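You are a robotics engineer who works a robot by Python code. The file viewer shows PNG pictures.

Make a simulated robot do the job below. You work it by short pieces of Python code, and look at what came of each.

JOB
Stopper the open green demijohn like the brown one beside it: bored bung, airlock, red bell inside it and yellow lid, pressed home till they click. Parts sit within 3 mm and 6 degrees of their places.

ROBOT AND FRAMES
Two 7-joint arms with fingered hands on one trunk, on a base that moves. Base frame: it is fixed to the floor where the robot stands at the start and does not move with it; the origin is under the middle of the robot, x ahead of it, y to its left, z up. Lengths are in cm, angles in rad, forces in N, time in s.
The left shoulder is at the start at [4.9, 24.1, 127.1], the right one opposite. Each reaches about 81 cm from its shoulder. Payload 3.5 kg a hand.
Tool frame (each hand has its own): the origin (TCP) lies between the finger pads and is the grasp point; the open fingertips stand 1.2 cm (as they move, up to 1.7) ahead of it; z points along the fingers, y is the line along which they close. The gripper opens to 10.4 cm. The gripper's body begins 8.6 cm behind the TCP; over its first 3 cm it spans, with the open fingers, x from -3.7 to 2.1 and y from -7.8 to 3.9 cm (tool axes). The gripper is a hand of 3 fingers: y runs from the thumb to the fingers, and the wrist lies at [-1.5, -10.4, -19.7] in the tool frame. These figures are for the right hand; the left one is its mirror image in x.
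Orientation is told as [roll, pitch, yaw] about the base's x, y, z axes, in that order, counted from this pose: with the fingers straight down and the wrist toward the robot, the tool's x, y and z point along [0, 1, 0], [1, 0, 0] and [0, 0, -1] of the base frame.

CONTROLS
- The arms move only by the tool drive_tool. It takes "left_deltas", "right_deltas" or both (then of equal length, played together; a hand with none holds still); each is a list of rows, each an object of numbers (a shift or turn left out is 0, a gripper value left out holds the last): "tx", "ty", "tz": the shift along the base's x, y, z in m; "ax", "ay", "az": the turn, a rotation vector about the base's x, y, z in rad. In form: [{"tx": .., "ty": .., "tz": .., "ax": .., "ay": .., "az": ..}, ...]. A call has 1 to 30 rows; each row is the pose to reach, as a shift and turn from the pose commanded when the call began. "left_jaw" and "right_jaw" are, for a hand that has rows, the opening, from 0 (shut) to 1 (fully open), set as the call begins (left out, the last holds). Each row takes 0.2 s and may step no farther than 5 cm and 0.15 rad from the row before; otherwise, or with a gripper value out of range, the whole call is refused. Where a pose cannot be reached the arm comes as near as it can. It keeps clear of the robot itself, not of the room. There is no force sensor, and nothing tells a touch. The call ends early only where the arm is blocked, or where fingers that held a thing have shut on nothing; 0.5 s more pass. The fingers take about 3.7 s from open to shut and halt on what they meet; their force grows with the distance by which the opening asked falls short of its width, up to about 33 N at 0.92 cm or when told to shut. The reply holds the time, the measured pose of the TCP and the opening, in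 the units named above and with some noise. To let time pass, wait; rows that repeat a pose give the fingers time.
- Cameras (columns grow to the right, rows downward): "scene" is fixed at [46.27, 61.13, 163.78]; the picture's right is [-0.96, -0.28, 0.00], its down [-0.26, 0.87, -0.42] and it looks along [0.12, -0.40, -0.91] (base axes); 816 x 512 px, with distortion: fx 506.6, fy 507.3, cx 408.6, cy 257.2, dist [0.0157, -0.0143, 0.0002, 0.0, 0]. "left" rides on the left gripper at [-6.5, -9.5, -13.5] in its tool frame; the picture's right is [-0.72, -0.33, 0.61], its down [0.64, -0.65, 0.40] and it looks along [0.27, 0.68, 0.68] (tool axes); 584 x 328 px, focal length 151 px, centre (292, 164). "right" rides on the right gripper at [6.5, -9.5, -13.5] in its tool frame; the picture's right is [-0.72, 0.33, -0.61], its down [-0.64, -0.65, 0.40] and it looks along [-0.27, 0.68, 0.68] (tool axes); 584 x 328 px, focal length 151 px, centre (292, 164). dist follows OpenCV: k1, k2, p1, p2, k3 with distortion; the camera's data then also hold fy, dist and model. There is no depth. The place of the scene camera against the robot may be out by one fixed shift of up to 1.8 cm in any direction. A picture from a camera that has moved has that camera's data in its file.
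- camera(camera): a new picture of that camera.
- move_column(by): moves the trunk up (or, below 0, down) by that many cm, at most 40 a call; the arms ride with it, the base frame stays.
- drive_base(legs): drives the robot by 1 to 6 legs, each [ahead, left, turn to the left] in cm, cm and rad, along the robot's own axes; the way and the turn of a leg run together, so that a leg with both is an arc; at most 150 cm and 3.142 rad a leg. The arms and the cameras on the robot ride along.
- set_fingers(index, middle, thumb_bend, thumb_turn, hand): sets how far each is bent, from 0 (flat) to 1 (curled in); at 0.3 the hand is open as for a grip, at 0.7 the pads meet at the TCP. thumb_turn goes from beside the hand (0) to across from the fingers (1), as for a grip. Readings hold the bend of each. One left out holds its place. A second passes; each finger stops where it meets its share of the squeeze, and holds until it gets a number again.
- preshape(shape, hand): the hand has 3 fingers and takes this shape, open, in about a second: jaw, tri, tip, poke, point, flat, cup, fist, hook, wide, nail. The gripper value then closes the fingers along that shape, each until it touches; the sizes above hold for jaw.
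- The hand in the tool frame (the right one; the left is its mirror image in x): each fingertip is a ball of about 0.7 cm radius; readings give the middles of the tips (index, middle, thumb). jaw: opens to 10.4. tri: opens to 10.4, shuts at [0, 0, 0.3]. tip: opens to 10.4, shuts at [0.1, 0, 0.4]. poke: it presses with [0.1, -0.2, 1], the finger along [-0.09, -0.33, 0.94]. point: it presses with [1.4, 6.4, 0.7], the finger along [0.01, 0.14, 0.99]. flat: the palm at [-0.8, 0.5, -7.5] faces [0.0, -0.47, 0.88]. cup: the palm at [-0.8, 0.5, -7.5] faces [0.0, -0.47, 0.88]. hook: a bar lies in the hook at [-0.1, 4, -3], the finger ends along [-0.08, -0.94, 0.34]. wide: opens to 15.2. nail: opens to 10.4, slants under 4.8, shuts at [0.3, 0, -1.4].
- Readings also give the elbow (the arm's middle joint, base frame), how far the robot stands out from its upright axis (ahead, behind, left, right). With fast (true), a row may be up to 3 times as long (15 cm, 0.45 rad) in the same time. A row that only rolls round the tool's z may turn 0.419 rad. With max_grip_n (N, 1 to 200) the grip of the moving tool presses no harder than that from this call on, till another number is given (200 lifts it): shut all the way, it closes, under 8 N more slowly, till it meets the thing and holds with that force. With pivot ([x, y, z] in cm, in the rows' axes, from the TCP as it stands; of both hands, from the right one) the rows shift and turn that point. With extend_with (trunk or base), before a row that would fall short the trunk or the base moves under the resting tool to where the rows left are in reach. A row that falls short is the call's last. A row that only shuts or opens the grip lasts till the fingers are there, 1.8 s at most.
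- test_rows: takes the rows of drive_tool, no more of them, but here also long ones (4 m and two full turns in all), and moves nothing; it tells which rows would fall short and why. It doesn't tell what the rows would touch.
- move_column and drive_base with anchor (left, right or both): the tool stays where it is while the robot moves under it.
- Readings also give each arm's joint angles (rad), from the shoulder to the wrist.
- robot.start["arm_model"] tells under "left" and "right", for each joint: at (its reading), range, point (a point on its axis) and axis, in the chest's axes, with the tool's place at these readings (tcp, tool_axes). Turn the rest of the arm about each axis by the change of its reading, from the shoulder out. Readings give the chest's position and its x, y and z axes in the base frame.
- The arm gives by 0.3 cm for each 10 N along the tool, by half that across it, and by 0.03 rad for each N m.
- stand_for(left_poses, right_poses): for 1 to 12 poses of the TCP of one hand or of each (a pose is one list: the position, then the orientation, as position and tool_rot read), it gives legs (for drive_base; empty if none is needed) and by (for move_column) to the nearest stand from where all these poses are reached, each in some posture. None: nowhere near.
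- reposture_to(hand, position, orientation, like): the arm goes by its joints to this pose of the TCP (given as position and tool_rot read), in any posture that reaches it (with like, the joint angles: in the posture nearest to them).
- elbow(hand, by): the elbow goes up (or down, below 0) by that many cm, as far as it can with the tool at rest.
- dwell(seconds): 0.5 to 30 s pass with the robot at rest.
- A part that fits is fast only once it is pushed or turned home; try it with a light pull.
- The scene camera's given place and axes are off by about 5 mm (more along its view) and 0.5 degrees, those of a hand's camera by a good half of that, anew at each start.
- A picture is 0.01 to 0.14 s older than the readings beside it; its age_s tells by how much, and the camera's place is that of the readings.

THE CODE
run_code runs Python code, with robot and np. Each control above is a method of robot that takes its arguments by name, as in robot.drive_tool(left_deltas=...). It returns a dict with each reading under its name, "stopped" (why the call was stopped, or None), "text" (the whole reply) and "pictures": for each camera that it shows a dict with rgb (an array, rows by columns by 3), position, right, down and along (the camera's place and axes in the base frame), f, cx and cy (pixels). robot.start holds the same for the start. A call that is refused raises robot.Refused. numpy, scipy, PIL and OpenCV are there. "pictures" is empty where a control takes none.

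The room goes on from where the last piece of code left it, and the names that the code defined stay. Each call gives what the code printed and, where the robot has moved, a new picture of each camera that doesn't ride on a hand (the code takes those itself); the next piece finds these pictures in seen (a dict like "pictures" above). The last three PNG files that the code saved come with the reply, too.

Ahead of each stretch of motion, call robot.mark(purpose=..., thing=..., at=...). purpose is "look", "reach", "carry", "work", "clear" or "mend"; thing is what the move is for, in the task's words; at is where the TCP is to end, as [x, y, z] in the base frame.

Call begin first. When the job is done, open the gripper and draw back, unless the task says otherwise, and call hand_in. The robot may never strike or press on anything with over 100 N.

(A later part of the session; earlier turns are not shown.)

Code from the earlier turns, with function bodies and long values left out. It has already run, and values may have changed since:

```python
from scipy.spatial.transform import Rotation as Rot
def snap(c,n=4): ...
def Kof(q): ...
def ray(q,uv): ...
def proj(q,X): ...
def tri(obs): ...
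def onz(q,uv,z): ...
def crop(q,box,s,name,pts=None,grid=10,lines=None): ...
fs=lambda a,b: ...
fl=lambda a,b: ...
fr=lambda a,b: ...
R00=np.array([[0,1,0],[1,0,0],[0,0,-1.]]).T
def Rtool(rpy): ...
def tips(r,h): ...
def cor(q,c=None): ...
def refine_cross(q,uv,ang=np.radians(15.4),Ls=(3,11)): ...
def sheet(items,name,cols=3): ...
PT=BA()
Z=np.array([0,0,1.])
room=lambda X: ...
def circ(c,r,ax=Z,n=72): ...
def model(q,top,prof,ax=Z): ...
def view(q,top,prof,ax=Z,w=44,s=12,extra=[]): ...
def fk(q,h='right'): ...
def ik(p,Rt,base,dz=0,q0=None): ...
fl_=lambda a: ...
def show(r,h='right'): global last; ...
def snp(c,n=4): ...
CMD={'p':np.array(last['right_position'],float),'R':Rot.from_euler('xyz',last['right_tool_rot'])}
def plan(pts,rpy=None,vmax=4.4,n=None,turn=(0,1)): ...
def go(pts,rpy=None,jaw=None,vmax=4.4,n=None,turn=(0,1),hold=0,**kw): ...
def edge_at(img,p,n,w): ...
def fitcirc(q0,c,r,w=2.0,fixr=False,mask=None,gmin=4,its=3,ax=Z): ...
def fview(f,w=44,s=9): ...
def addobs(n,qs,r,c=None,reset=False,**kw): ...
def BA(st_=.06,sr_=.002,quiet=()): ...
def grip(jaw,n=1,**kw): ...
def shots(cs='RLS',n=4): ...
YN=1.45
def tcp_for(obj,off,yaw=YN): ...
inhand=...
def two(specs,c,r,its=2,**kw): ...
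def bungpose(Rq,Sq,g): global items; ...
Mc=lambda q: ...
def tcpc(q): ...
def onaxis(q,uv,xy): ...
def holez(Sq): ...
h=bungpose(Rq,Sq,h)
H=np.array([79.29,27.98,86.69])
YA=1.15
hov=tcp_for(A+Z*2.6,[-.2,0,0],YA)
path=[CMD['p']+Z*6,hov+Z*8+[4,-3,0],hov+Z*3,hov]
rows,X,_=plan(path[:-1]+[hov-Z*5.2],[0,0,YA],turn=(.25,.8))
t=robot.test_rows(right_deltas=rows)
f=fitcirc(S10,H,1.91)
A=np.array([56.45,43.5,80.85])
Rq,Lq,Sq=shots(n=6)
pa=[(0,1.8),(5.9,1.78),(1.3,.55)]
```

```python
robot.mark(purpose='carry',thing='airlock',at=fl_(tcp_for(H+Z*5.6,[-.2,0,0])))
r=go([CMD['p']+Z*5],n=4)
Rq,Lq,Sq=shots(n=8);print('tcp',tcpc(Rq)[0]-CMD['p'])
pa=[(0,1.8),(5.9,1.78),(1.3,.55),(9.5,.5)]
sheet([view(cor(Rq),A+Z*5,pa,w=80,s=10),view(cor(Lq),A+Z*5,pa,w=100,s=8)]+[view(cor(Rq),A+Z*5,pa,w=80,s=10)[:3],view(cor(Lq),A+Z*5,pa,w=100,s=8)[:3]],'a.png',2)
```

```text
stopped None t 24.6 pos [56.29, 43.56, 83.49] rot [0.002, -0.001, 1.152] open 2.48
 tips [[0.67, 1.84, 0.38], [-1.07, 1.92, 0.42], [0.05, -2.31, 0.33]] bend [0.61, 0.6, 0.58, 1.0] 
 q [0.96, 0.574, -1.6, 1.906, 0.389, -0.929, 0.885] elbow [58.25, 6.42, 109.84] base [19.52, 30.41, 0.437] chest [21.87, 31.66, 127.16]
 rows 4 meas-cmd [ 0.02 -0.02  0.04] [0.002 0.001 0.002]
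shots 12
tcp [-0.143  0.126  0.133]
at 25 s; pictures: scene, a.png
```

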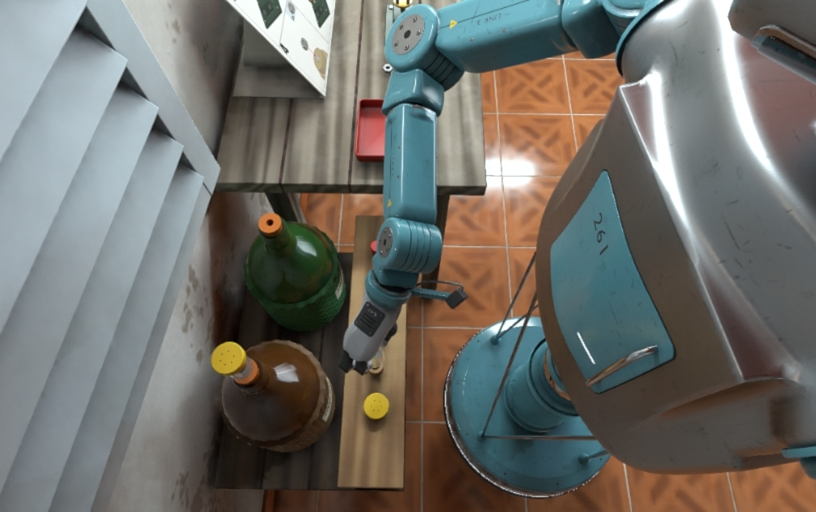

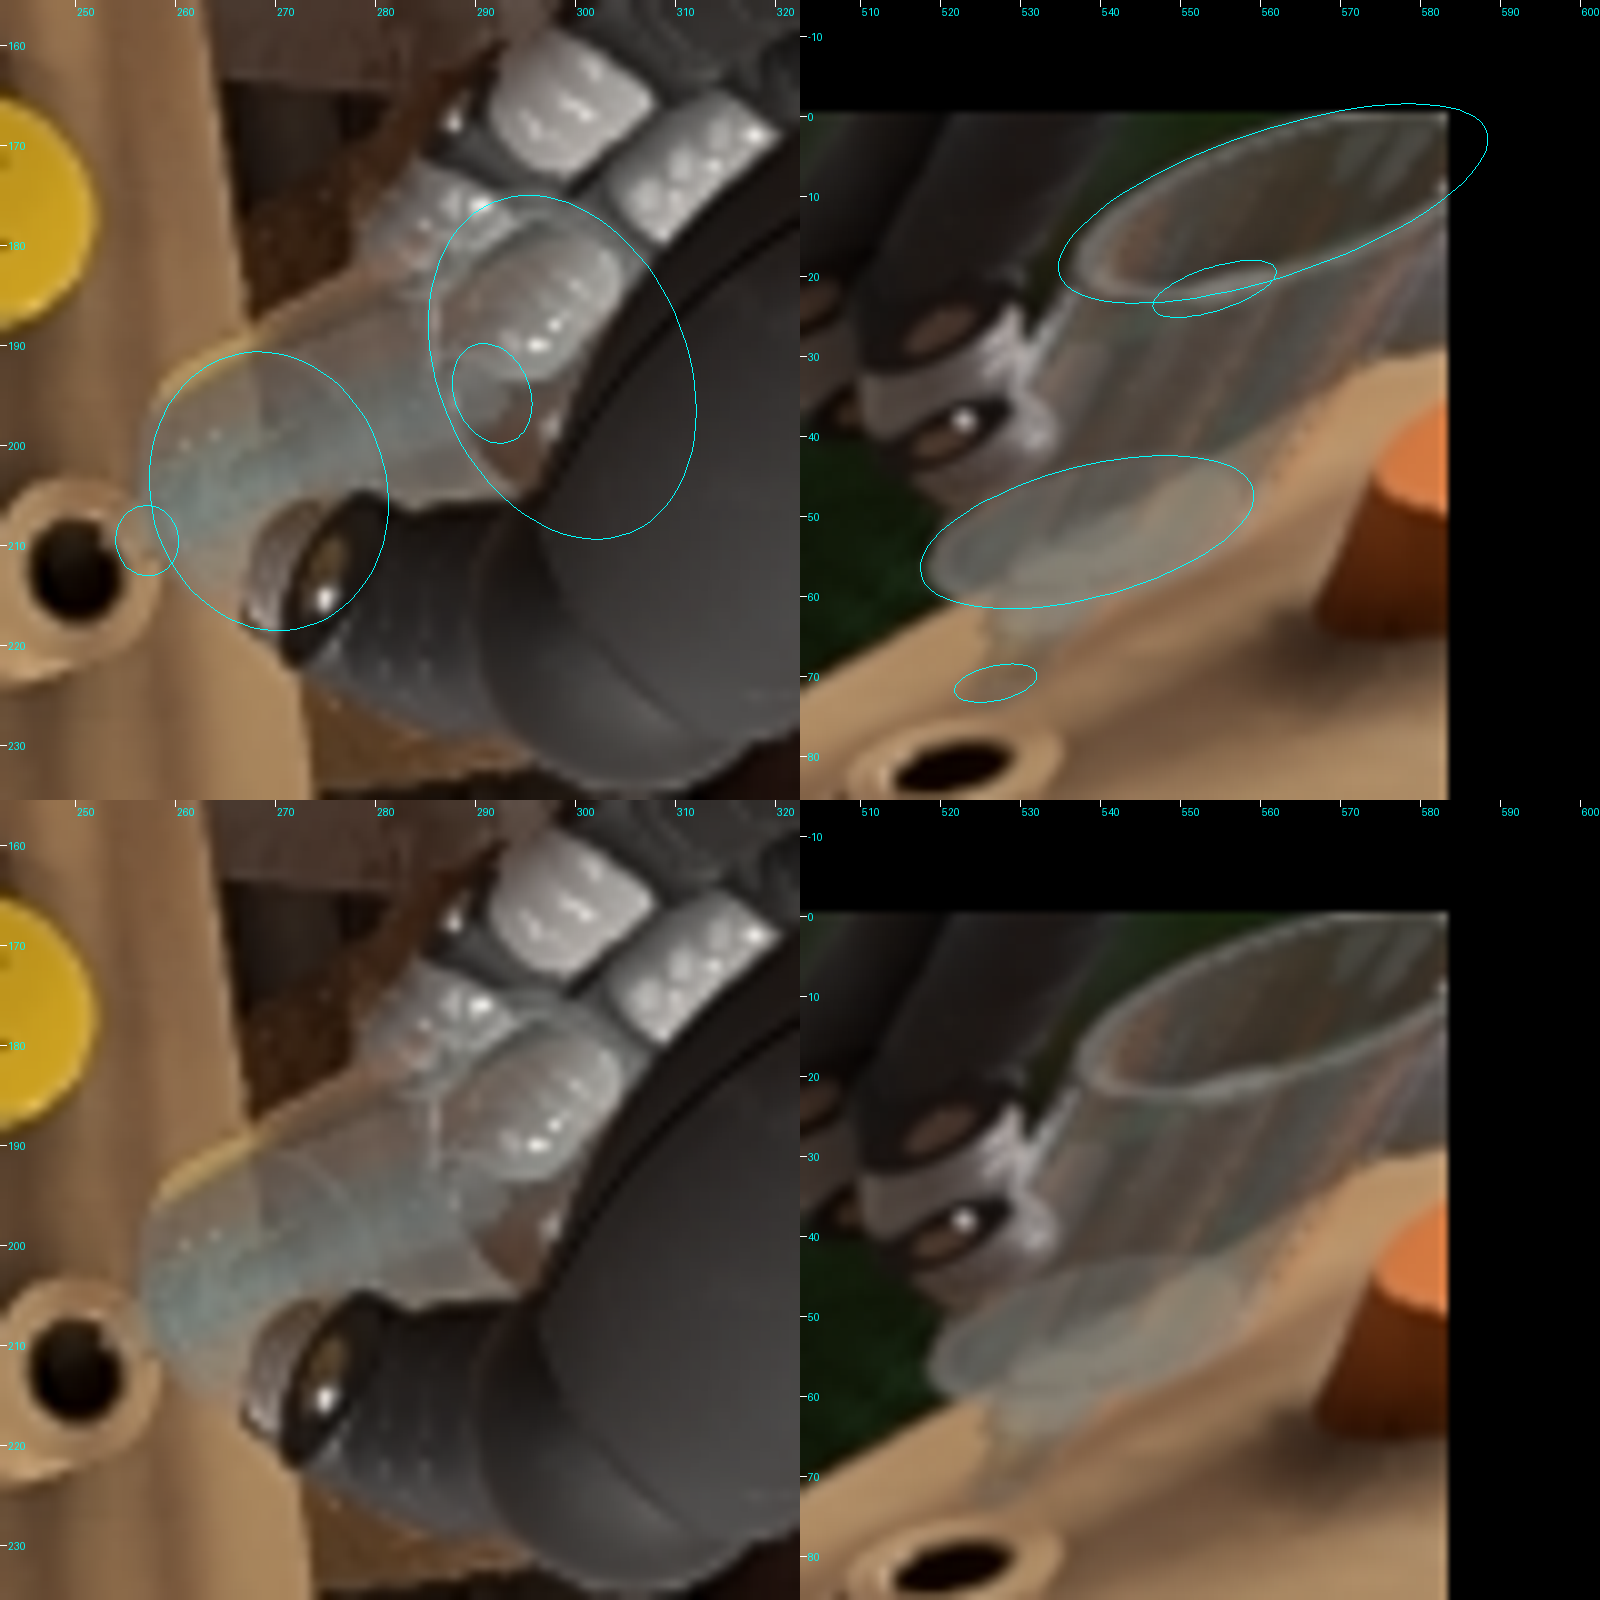

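```python
def enh(q,lo,hi,mode='br'):
    a=q['rgb'].astype(float)+3
    v=np.log(a[...,2]/a[...,0]) if mode=='br' else a[...,2]
    o=dict(q);o['rgb']=np.repeat((np.clip((v-lo)/(hi-lo),0,1)*255).astype(np.uint8)[...,None],3,2);return o
items=[]
hh,e=two([(R12,None),(L12,None)],[56.45,43.5,73.9],.8,w=1.5);print('holder hole',hh,e)
sheet([(enh(L12,-.7,0),(510,40,565,95),12),(enh(R12,-.7,.1),(242,175,297,230),12),(enh(L12,50,130,'b'),(510,40,565,95),12),(enh(R12,50,130,'b'),(242,175,297,230),12)],'a.png',2)
sheet([(S12,(345,330,400,385),12),(enh(S12,-.7,.1),(345,330,400,385),12)],'b.png',2)
```

```text
holder hole [56.409 43.49  73.986] [array([-0.1,  0. ]), array([-0.1, -0.1])]
at 25 s; pictures: a.png, b.png
```

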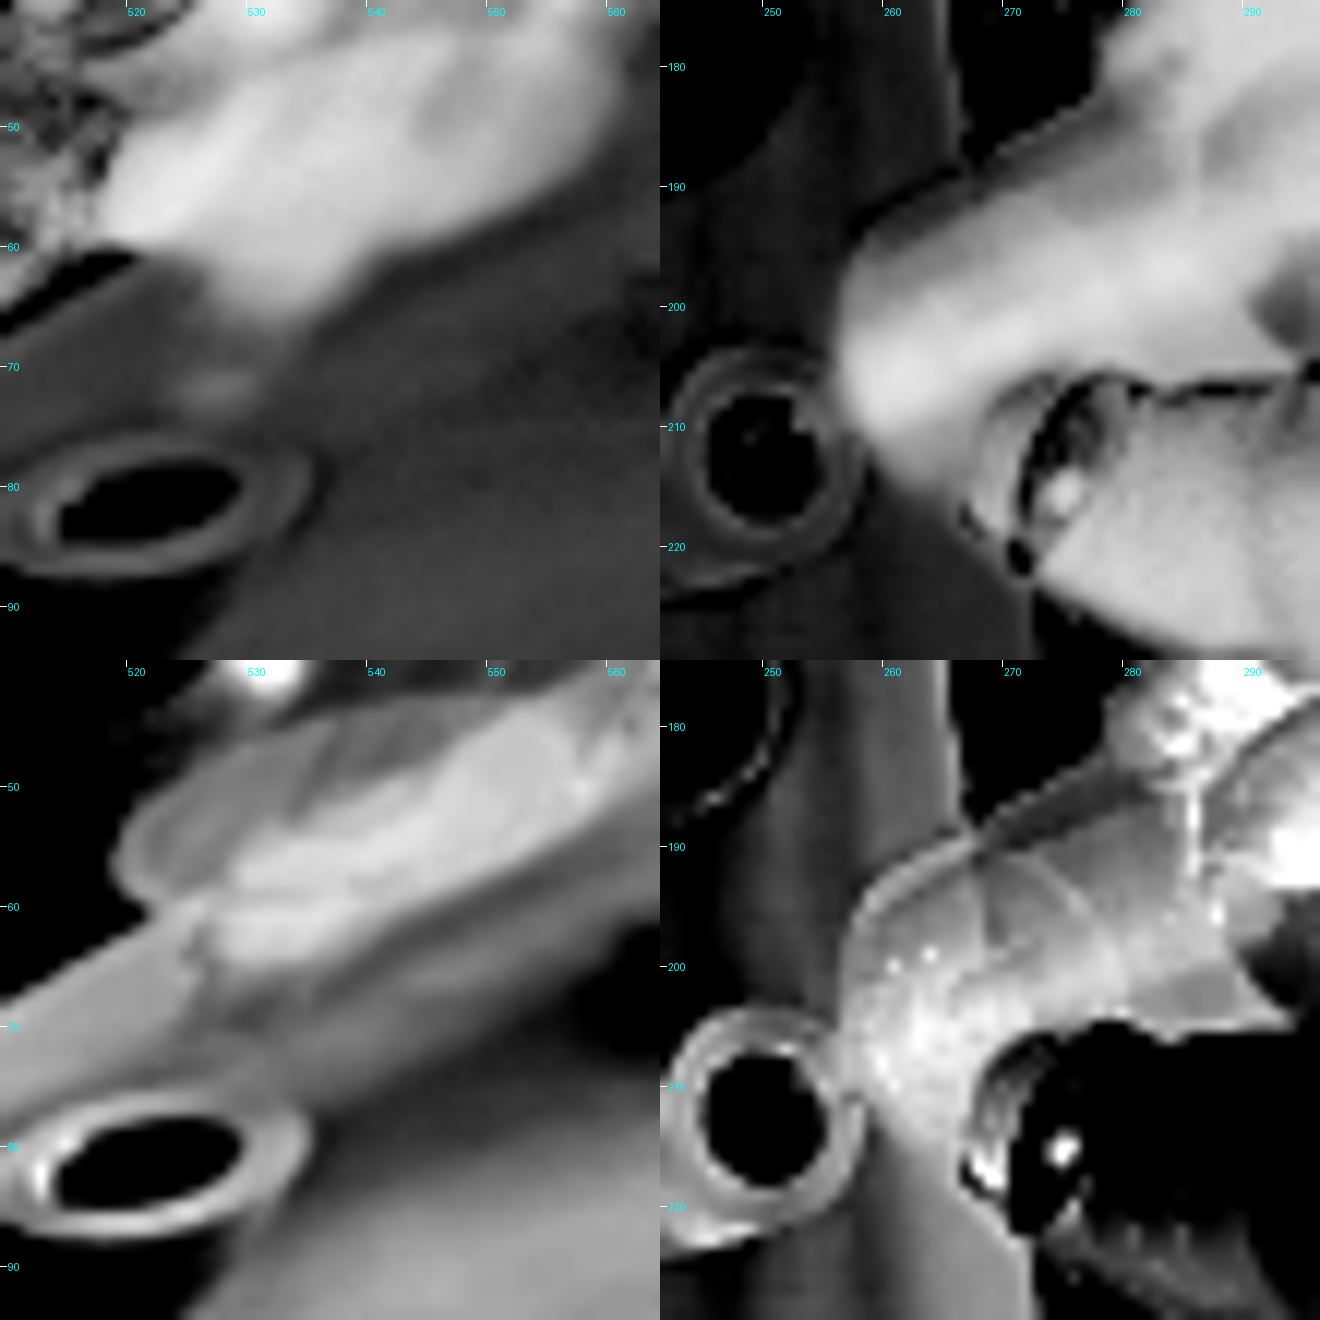

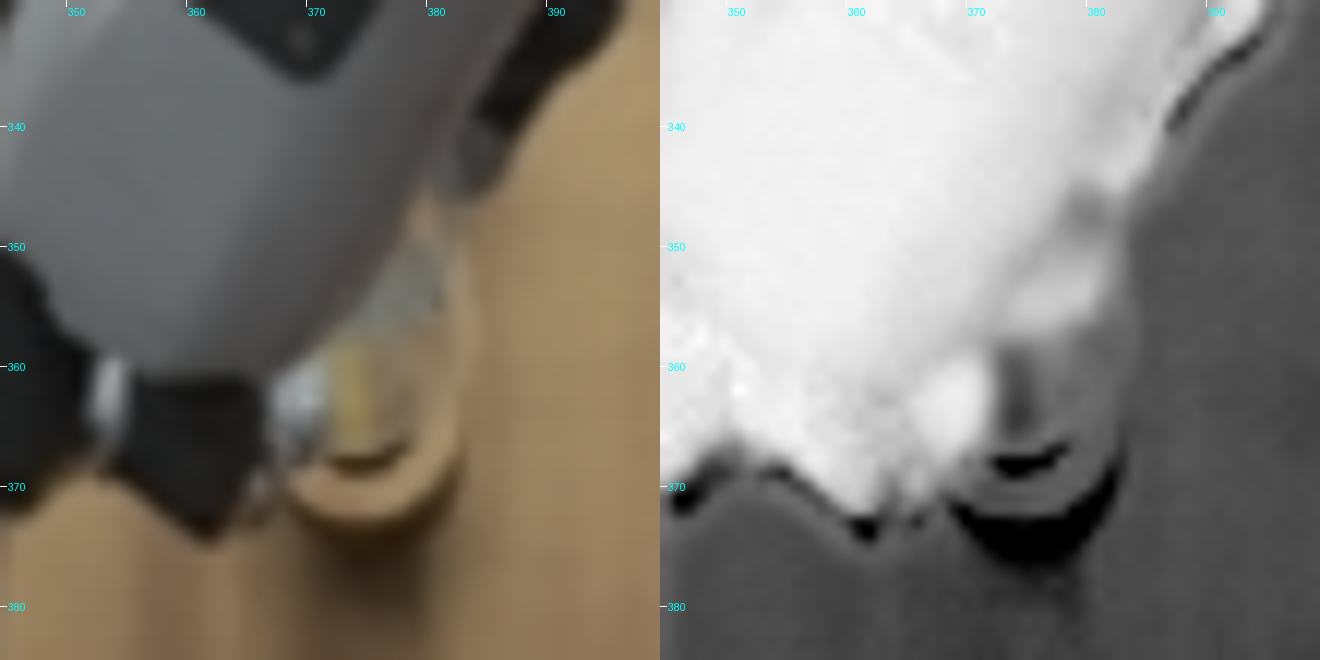

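```python
tip,e=tri([(cor(L12),(527.6,71.9)),(cor(R12),(255.4,208.3))]);print('tip',tip,e)
items=[]
bot,e=two([(enh(R12,-.7,.1),lambda p:p[0]<264 and (196<p[1]<204 or p[1]>210)),(L12,lambda p:not(522<p[0]<542 and p[1]>55) and p[0]<556)],A+Z*(5-5.9),1.76);print('bot',bot,e)
rim,e=two([(R12,lambda p:(p[0]<295 and p[1]>197) or (p[1]<184 and 289<p[0]<305)),(L12,None)],A+Z*5,1.62,w=1.5);print('rim',rim,e)
ax=rim-tip;print(ax,np.degrees(ax[:2]/ax[2]))
print(CMD['p'])
items=[(i[0],(i[1][0]-5,i[1][1]-5,i[1][2]+5,i[1][3]+5),10,i[3]) for i in items]
pa=[(0,1.8),(5.9,1.76),(1.3,.55),(np.linalg.norm(ax),.45)]
sheet(items+[view(cor(enh(R12,20,130,'b')),rim,pa,ax,w=67,s=8),view(cor(enh(L12,-.7,0)),rim,pa,ax,w=90,s=6)],'a.png',3)
```

```text
tip [56.11  43.608 76.437] [array([0.1, 0.1]), array([ 0.1, -0. ])]
bot [56.218 43.574 80.127] [array([ 0.3, -0.1]), array([0.2, 0.2])]
rim [56.609 43.398 85.798] [array([ 0.1, -0. ]), array([0. , 0.1])]
[ 0.499 -0.21   9.361] [ 3.055 -1.288]
[56.267 43.582 83.45 ]
at 25 s; pictures: a.png
```

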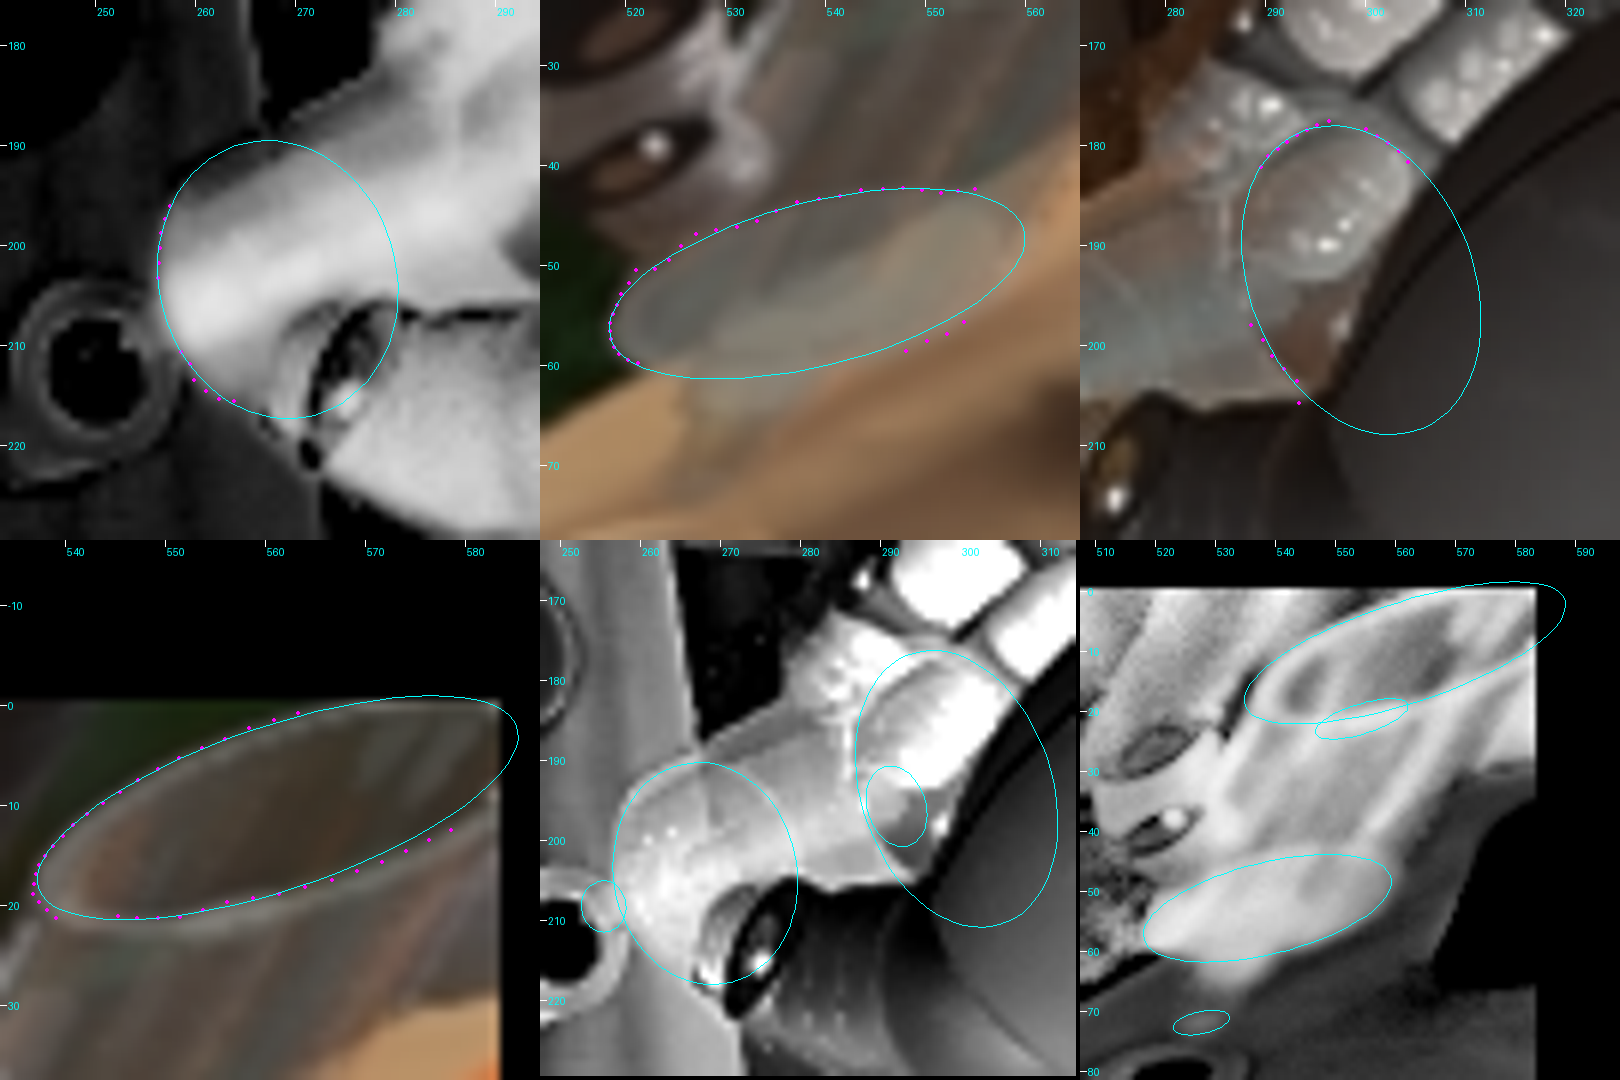

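```python
def RT(R): return R.as_matrix()@R00
tcp12=np.array([56.23,43.62,83.52]);Rt=Rtool([0.002,-.001,1.152])
tip_t=Rt.T@(tip-tcp12);rim_t=Rt.T@(rim-tcp12);bot_t=Rt.T@(bot-tcp12);print(tip_t,bot_t,rim_t)
def level(ax_t,yaw=YN,k=1.):
    a=Rtool([0,0,yaw])@ax_t;a=a/np.linalg.norm(a);c=np.cross(a,Z)
    return Rot.from_rotvec(k*c/np.linalg.norm(c)*np.arcsin(np.linalg.norm(c)))*Rot.from_euler('z',yaw)
Rg=level(rim_t-tip_t,k=.85);print(Rg.as_euler('xyz'))
H=np.array([79.28,28.0,86.69])
hov=H+Z*1.0-RT(Rg)@tip_t-[0,.08,0];print(hov)
path=[CMD['p']+Z*9,[68,32,98],hov+Z*3.5,hov]
rows,X,_=plan(path,Rg,turn=(.05,.7));print(X.round(1))
t=robot.test_rows(right_deltas=rows);print(t['text'])
if 'every row' in t['text']:
    r=go(path,Rg,turn=(.05,.7))
    Rq,Sq=shots('RS',n=8);print('tcp',tcpc(Rq)[0]-CMD['p'])
    rim=inhand(rim_t);ax=rim-inhand(tip_t)
    v=[view(cor(q),rim,pa,ax,w=w,s=800/w,extra=model(cor(q),H,[(0,1.91),(0,.62)])) for q,w in((Rq,80),(Sq,64))]
    sheet(v+[i[:3] for i in v],'a.png',2)
```

```text
[ 0.091 -0.067  7.083] [-0.014 -0.05   3.393] [-0.432 -0.047 -2.279]
[-0.047 -0.002  1.45 ]
[79.044 28.003 94.77 ]
[[56.3 43.6 84.3]
 [56.5 43.3 86.9]
 [57.6 42.2 90.7]
 [59.7 40.2 93.6]
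 [62.4 37.6 95.3]
 [65.3 34.9 96.5]
 [68.5 32.5 97.5]
 [72.1 30.6 98.1]
 [75.9 29.2 98. ]
 [78.3 28.3 96.9]
 [79.  28.  95.3]
 [79.  28.  94.8]]
every row is in reach
right fingertips at the last pose, as now bent (base frame): [[78.6, 29.9, 94.4], [80.4, 29.8, 94.5], [78.8, 25.6, 94.5]]
stopped None t 27.5 pos [79.13, 28.14, 94.94] rot [-0.043, -0.004, 1.446] open 2.52
 tips [[0.61, 1.88, 0.37], [-1.25, 1.91, 0.32], [0.15, -2.36, 0.3]] bend [0.61, 0.61, 0.58, 1.0] 
 q [1.302, 0.967, -1.464, 1.464, 1.768, -0.805, -0.709] elbow [59.88, -2.62, 120.69] base [19.52, 30.41, 0.437] chest [21.86, 31.65, 127.18]
 rows 12 meas-cmd [0.09 0.14 0.17] [ 0.003  0.004 -0.004]
shots 13
tcp [0.07  0.191 0.014]
at 27 s; pictures: scene, a.png
```

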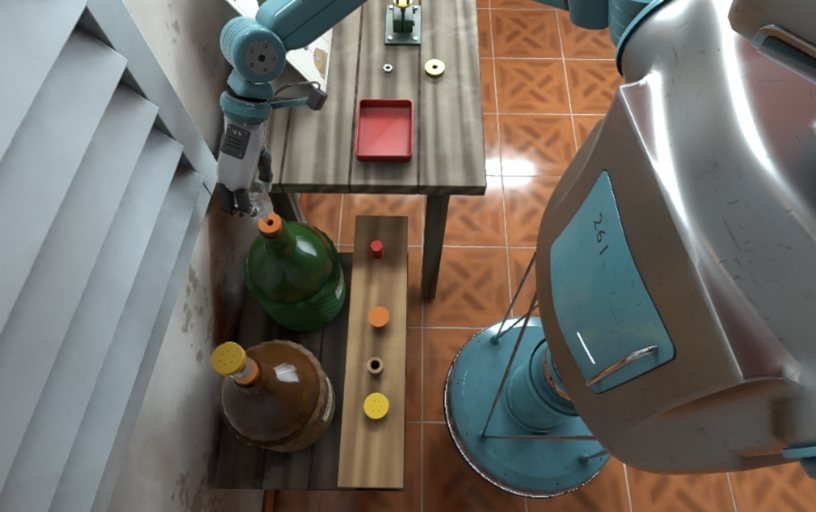

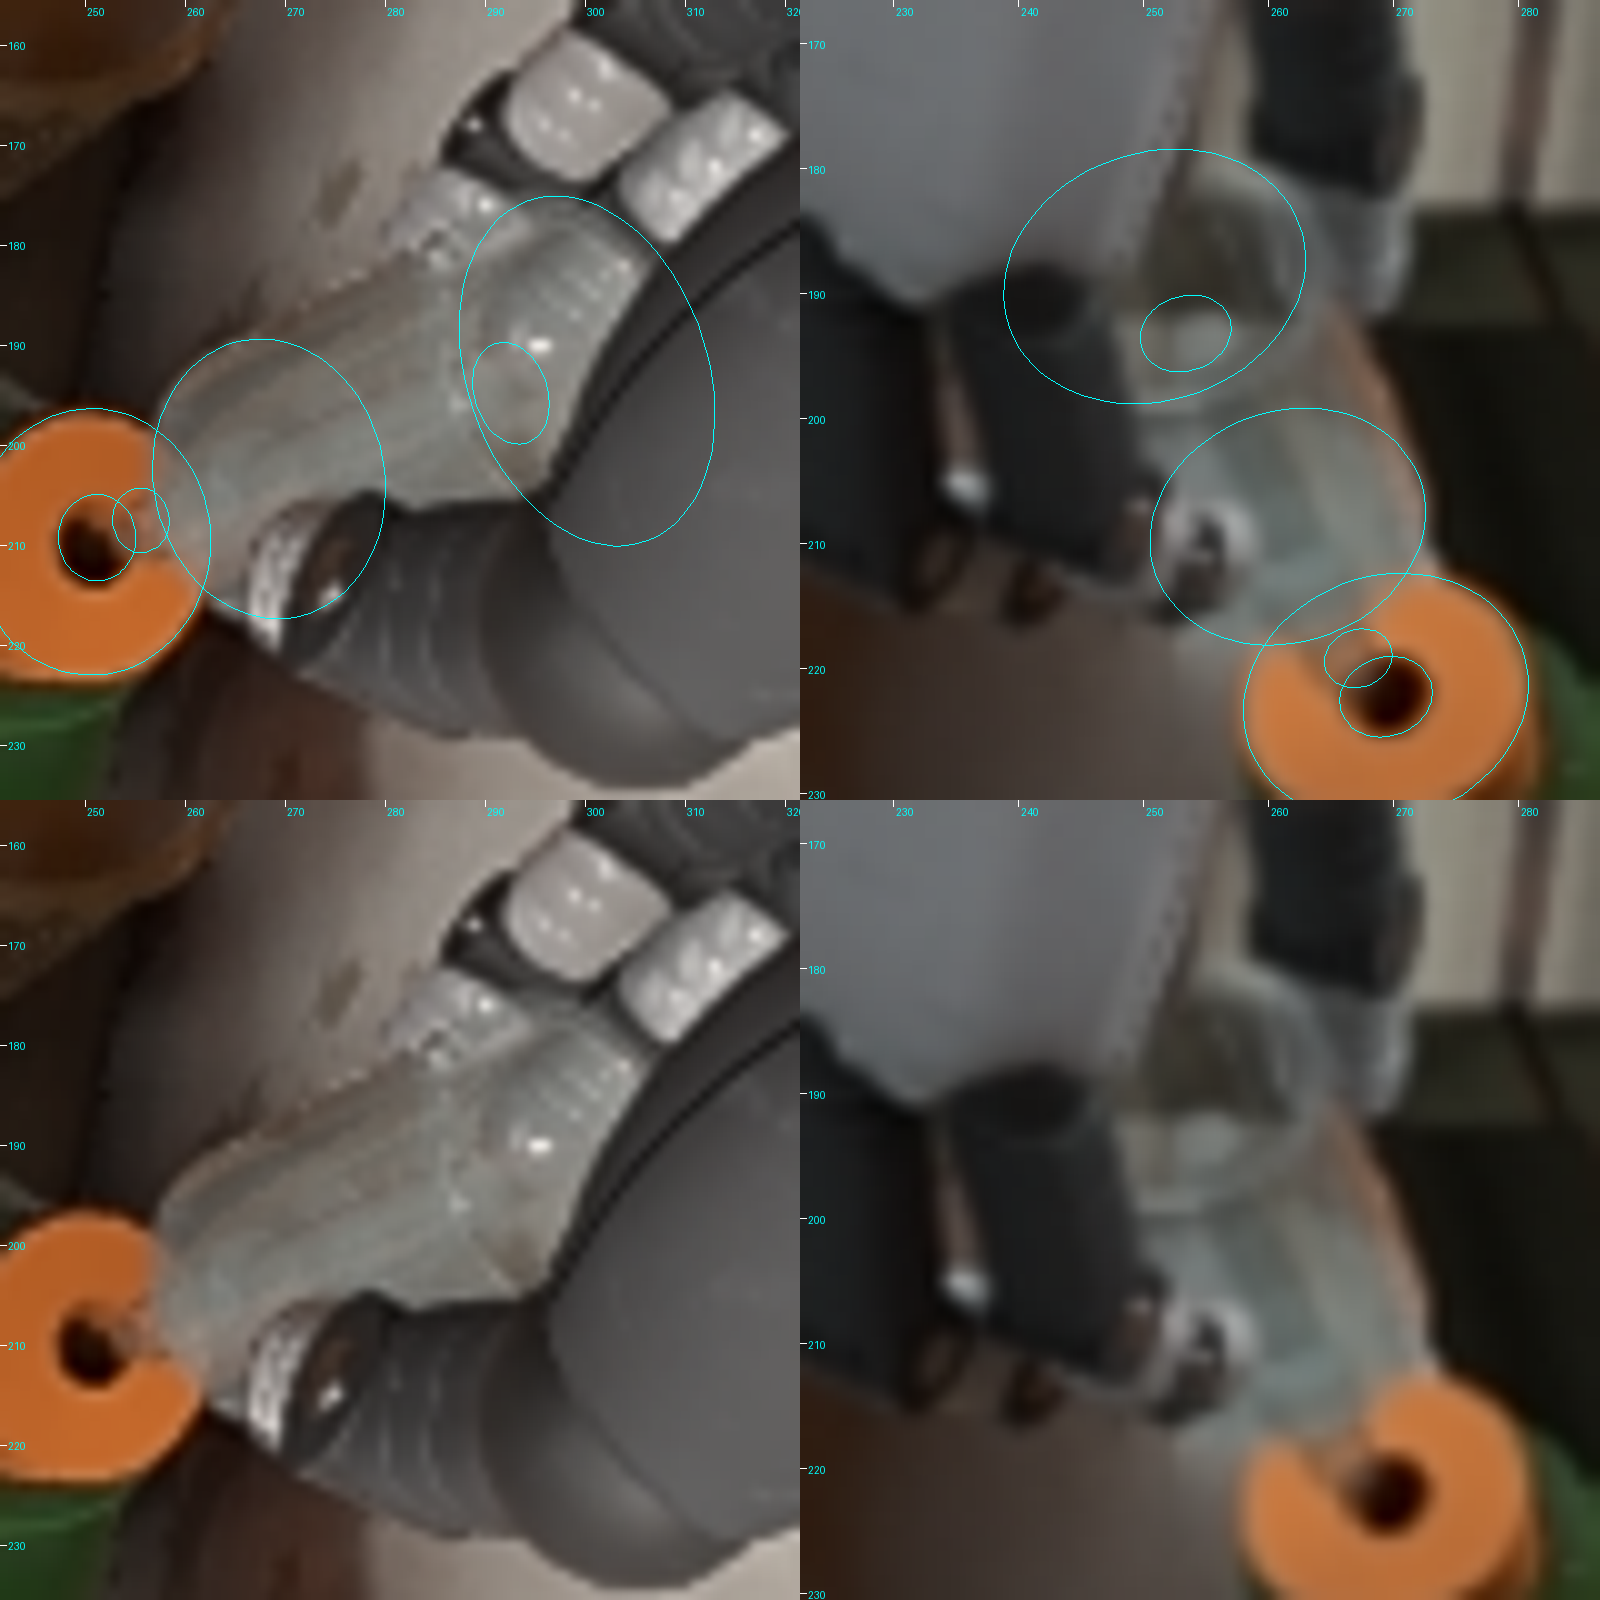

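```python
def anchor(q,uv,X):
    # shift the given camera place across the line of sight so that X falls on uv
    o,d=ray(cor(q),uv);e=(X-o)-d*((X-o)@d);out=dict(q);out['position']=q['position']+e;print('anchor',e);return out
f=fitcirc(R13,H,1.917,fixr=True,mask=lambda p:p[0]<255 or p[1]>217);print(f['c'])
Ra=anchor(R13,f['uv'],H)
dif=dict(S13);dif['rgb']=np.clip(128+2.5*(S13['rgb'].astype(float)-S12['rgb']),0,255).astype(np.uint8)
def axl(q,xy=H,z0=86.69,z1=99): return [proj(cor(q),[np.r_[xy[:2],z0],np.r_[xy[:2],z1]])]
sheet([(enh(Ra,10,120,'b'),(242,195,270,223),24,{'lines':axl(Ra)}),(enh(S13,10,130,'b'),(252,204,280,232),24,{'lines':axl(S13)}),(Ra,(242,195,270,223),24),(dif,(252,204,280,232),24,{'lines':axl(S13)})],'a.png',2)
top=np.r_[H[:2],97.15]
pa=[(0,1.8),(5.75,1.76),(9.4,.45)]
sheet([view(cor(enh(Ra,50,150,'b')),top,pa,w=72,s=11,extra=axl(Ra)),view(cor(enh(S13,20,140,'b')),top,pa,w=56,s=14,extra=axl(S13))],'b.png',2)
```

```text
[79.291 27.918 86.69 ]
anchor [-0.018  0.074  0.021]
at 27 s; pictures: a.png, b.png
```

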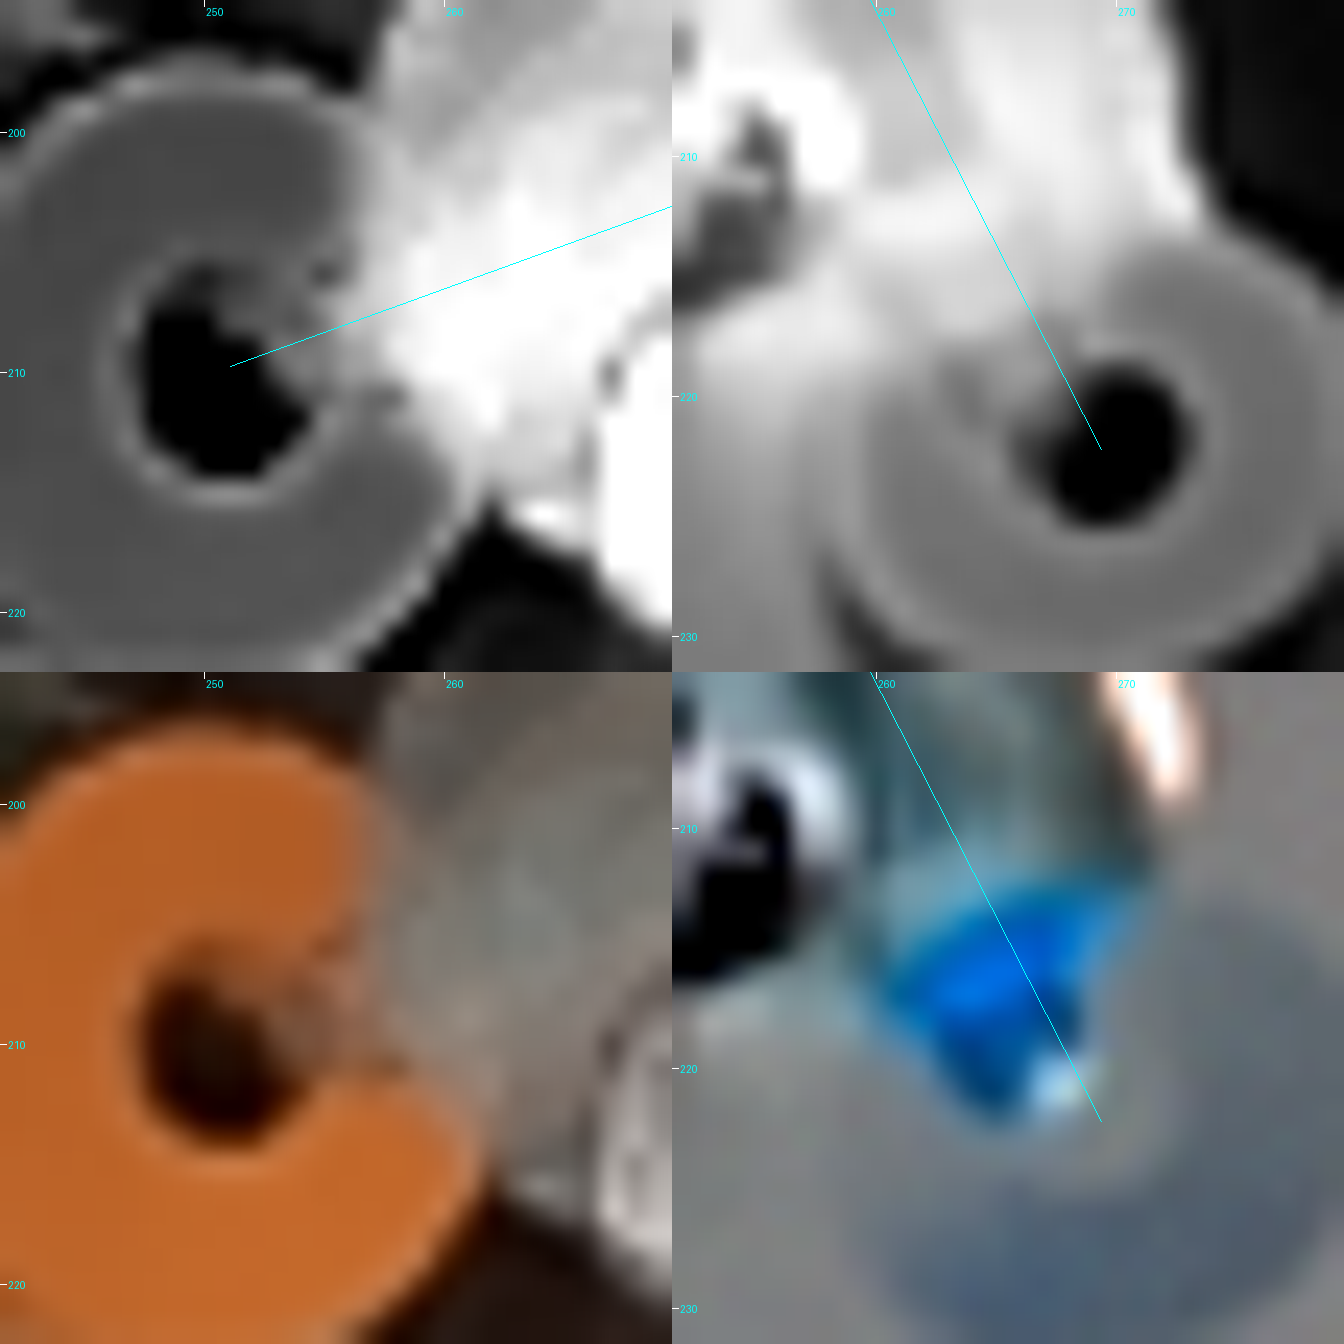

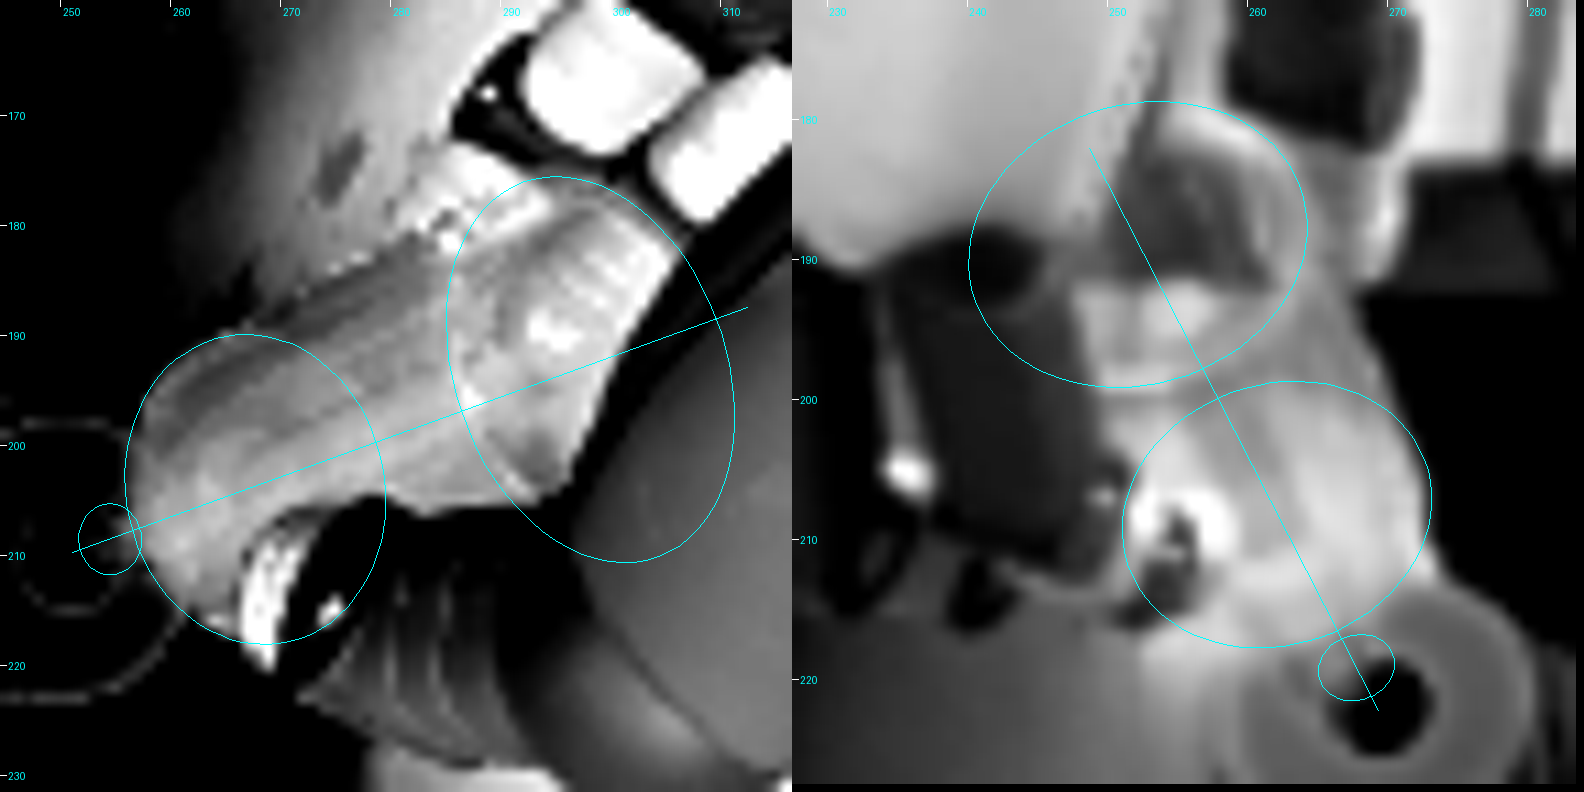

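```python
tip,e=tri([(cor(S13),(266.2,219.8)),(cor(Ra),(255.3,208.1))]);print('tip',tip-H,e)
items=[]
bot,e=two([(Ra,lambda p:p[0]<263 and (192<p[1]<205 or 212<p[1]<215)),(S13,lambda p:p[0]>270 and 204<p[1]<211)],H+Z*4.7,1.76);print('bot',bot-H,e)
f=fitcirc(dif,bot,1.76,fixr=True,mask=lambda p:p[1]>213 and (260<p[0]<262.5 or 268.5<p[0]),w=1.5);items.append(fview(f))
rim,e=two([(Ra,lambda p:(p[0]<295 and p[1]>198)or (p[1]<182 and 291<p[0]<299)),(S13,lambda p:p[0]>251)],H+Z*10.4,1.6,w=1.25);print('rim',rim-H,e)
sheet([(i[0],i[1],12,i[3]) for i in items],'a.png')
```

```text
tip [0.185 0.152 0.972] [array([0.4, 0.1]), array([0.4, 0.1])]
bot [0.066 0.078 4.609] [array([0., 0.]), array([0., 0.])]
rim [ 0.11   0.241 10.217] [array([0.2, 0.1]), array([0.1, 0.1])]
at 27 s; pictures: a.png
```

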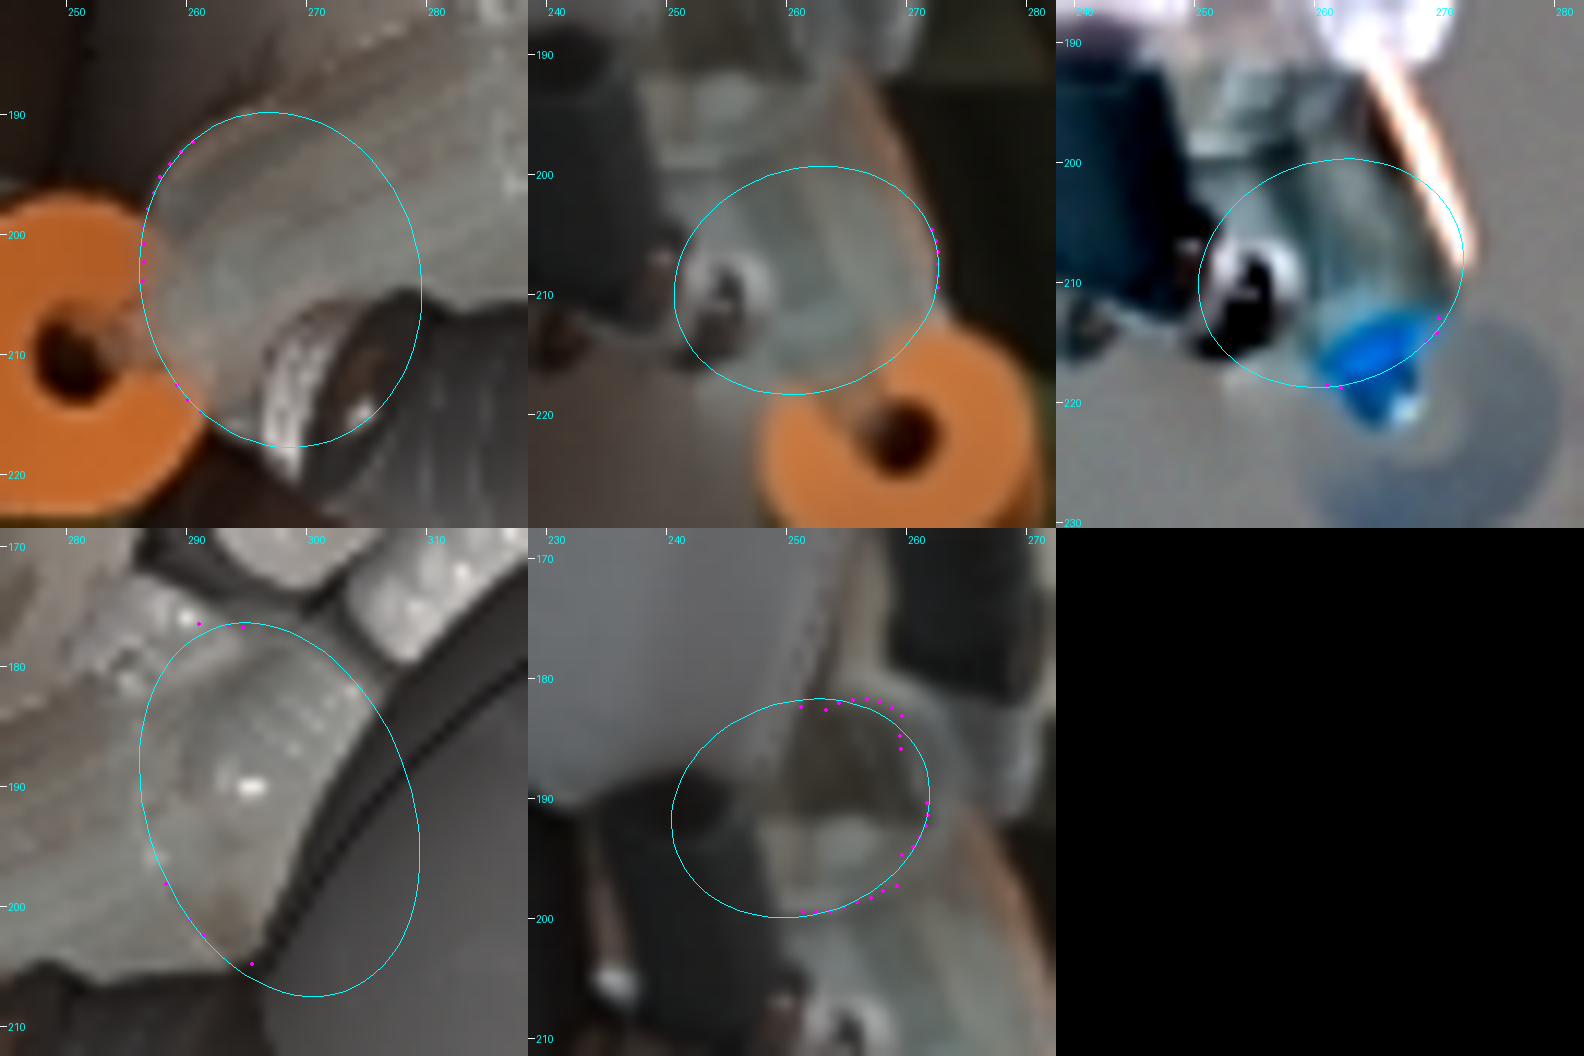

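```python
dR=Rot.from_rotvec([-.013,.020,0]);Rn=dR*CMD['R']
tipc=CMD['p']+RT(CMD['R'])@tip_t
p1=tipc+[-.17,-.14,0]-RT(Rn)@tip_t;print(p1,Rn.as_euler('xyz'))
r=go([p1-Z*.1,p1-Z*.5,p1-Z*1.5],Rn,n=6,turn=(0,.25))
Rq,Sq=shots('RS',n=8);print('tcp',tcpc(Rq)[0]-CMD['p'])
f=fitcirc(Rq,H,1.917,fixr=True,mask=lambda p:p[0]<255 or p[1]>218);Ra=anchor(Rq,f['uv'],H)
top=np.r_[H[:2],95.55]
sheet([view(cor(Ra),top,pa,w=72,s=11,extra=axl(Ra)),view(cor(Sq),top,pa,w=56,s=14,extra=axl(Sq))]+[view(cor(Ra),top,pa,w=72,s=11)[:3],view(cor(Sq),top,pa,w=56,s=14)[:3]],'a.png',2)
BB=PT['brownbung'];its=[]
for q in(R4,R8,Rq):
    f=fitcirc(q,BB,1.917,fixr=True,w=1.5);qa=anchor(q,f['uv'],BB)
    its.append(view(cor(qa),np.r_[BB[:2],94.95],[(0,2.15),(1.1,2.15),(6.0,1.76),(4.8,1.12),(8.2,1.92)],w=66,s=9))
sheet(its+[i[:3] for i in its],'b.png')
```

```text
[79.015 27.955 94.771] [-0.029  0.013  1.45 ]
stopped None t 29.1 pos [78.97, 27.99, 93.4] rot [-0.033, 0.013, 1.447] open 2.52
 tips [[0.61, 1.88, 0.37], [-1.25, 1.91, 0.32], [0.0, -2.32, 0.23]] bend [0.61, 0.6, 0.58, 1.0] 
 q [1.3, 0.948, -1.501, 1.429, 1.789, -0.787, -0.731] elbow [60.28, -2.08, 120.39] base [19.52, 30.41, 0.437] chest [21.85, 31.65, 127.2]
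 rows 6 meas-cmd [-0.05  0.03  0.13] [ 0.    -0.004 -0.003]
shots 14
tcp [-0.026  0.163  0.043]
anchor [-0.011 -0.002 -0.005]
anchor [-0.187  0.028  0.038]
anchor [-0.142  0.088  0.202]
anchor [-0.163  0.048  0.06 ]
at 29 s; pictures: scene, a.png, b.png
```

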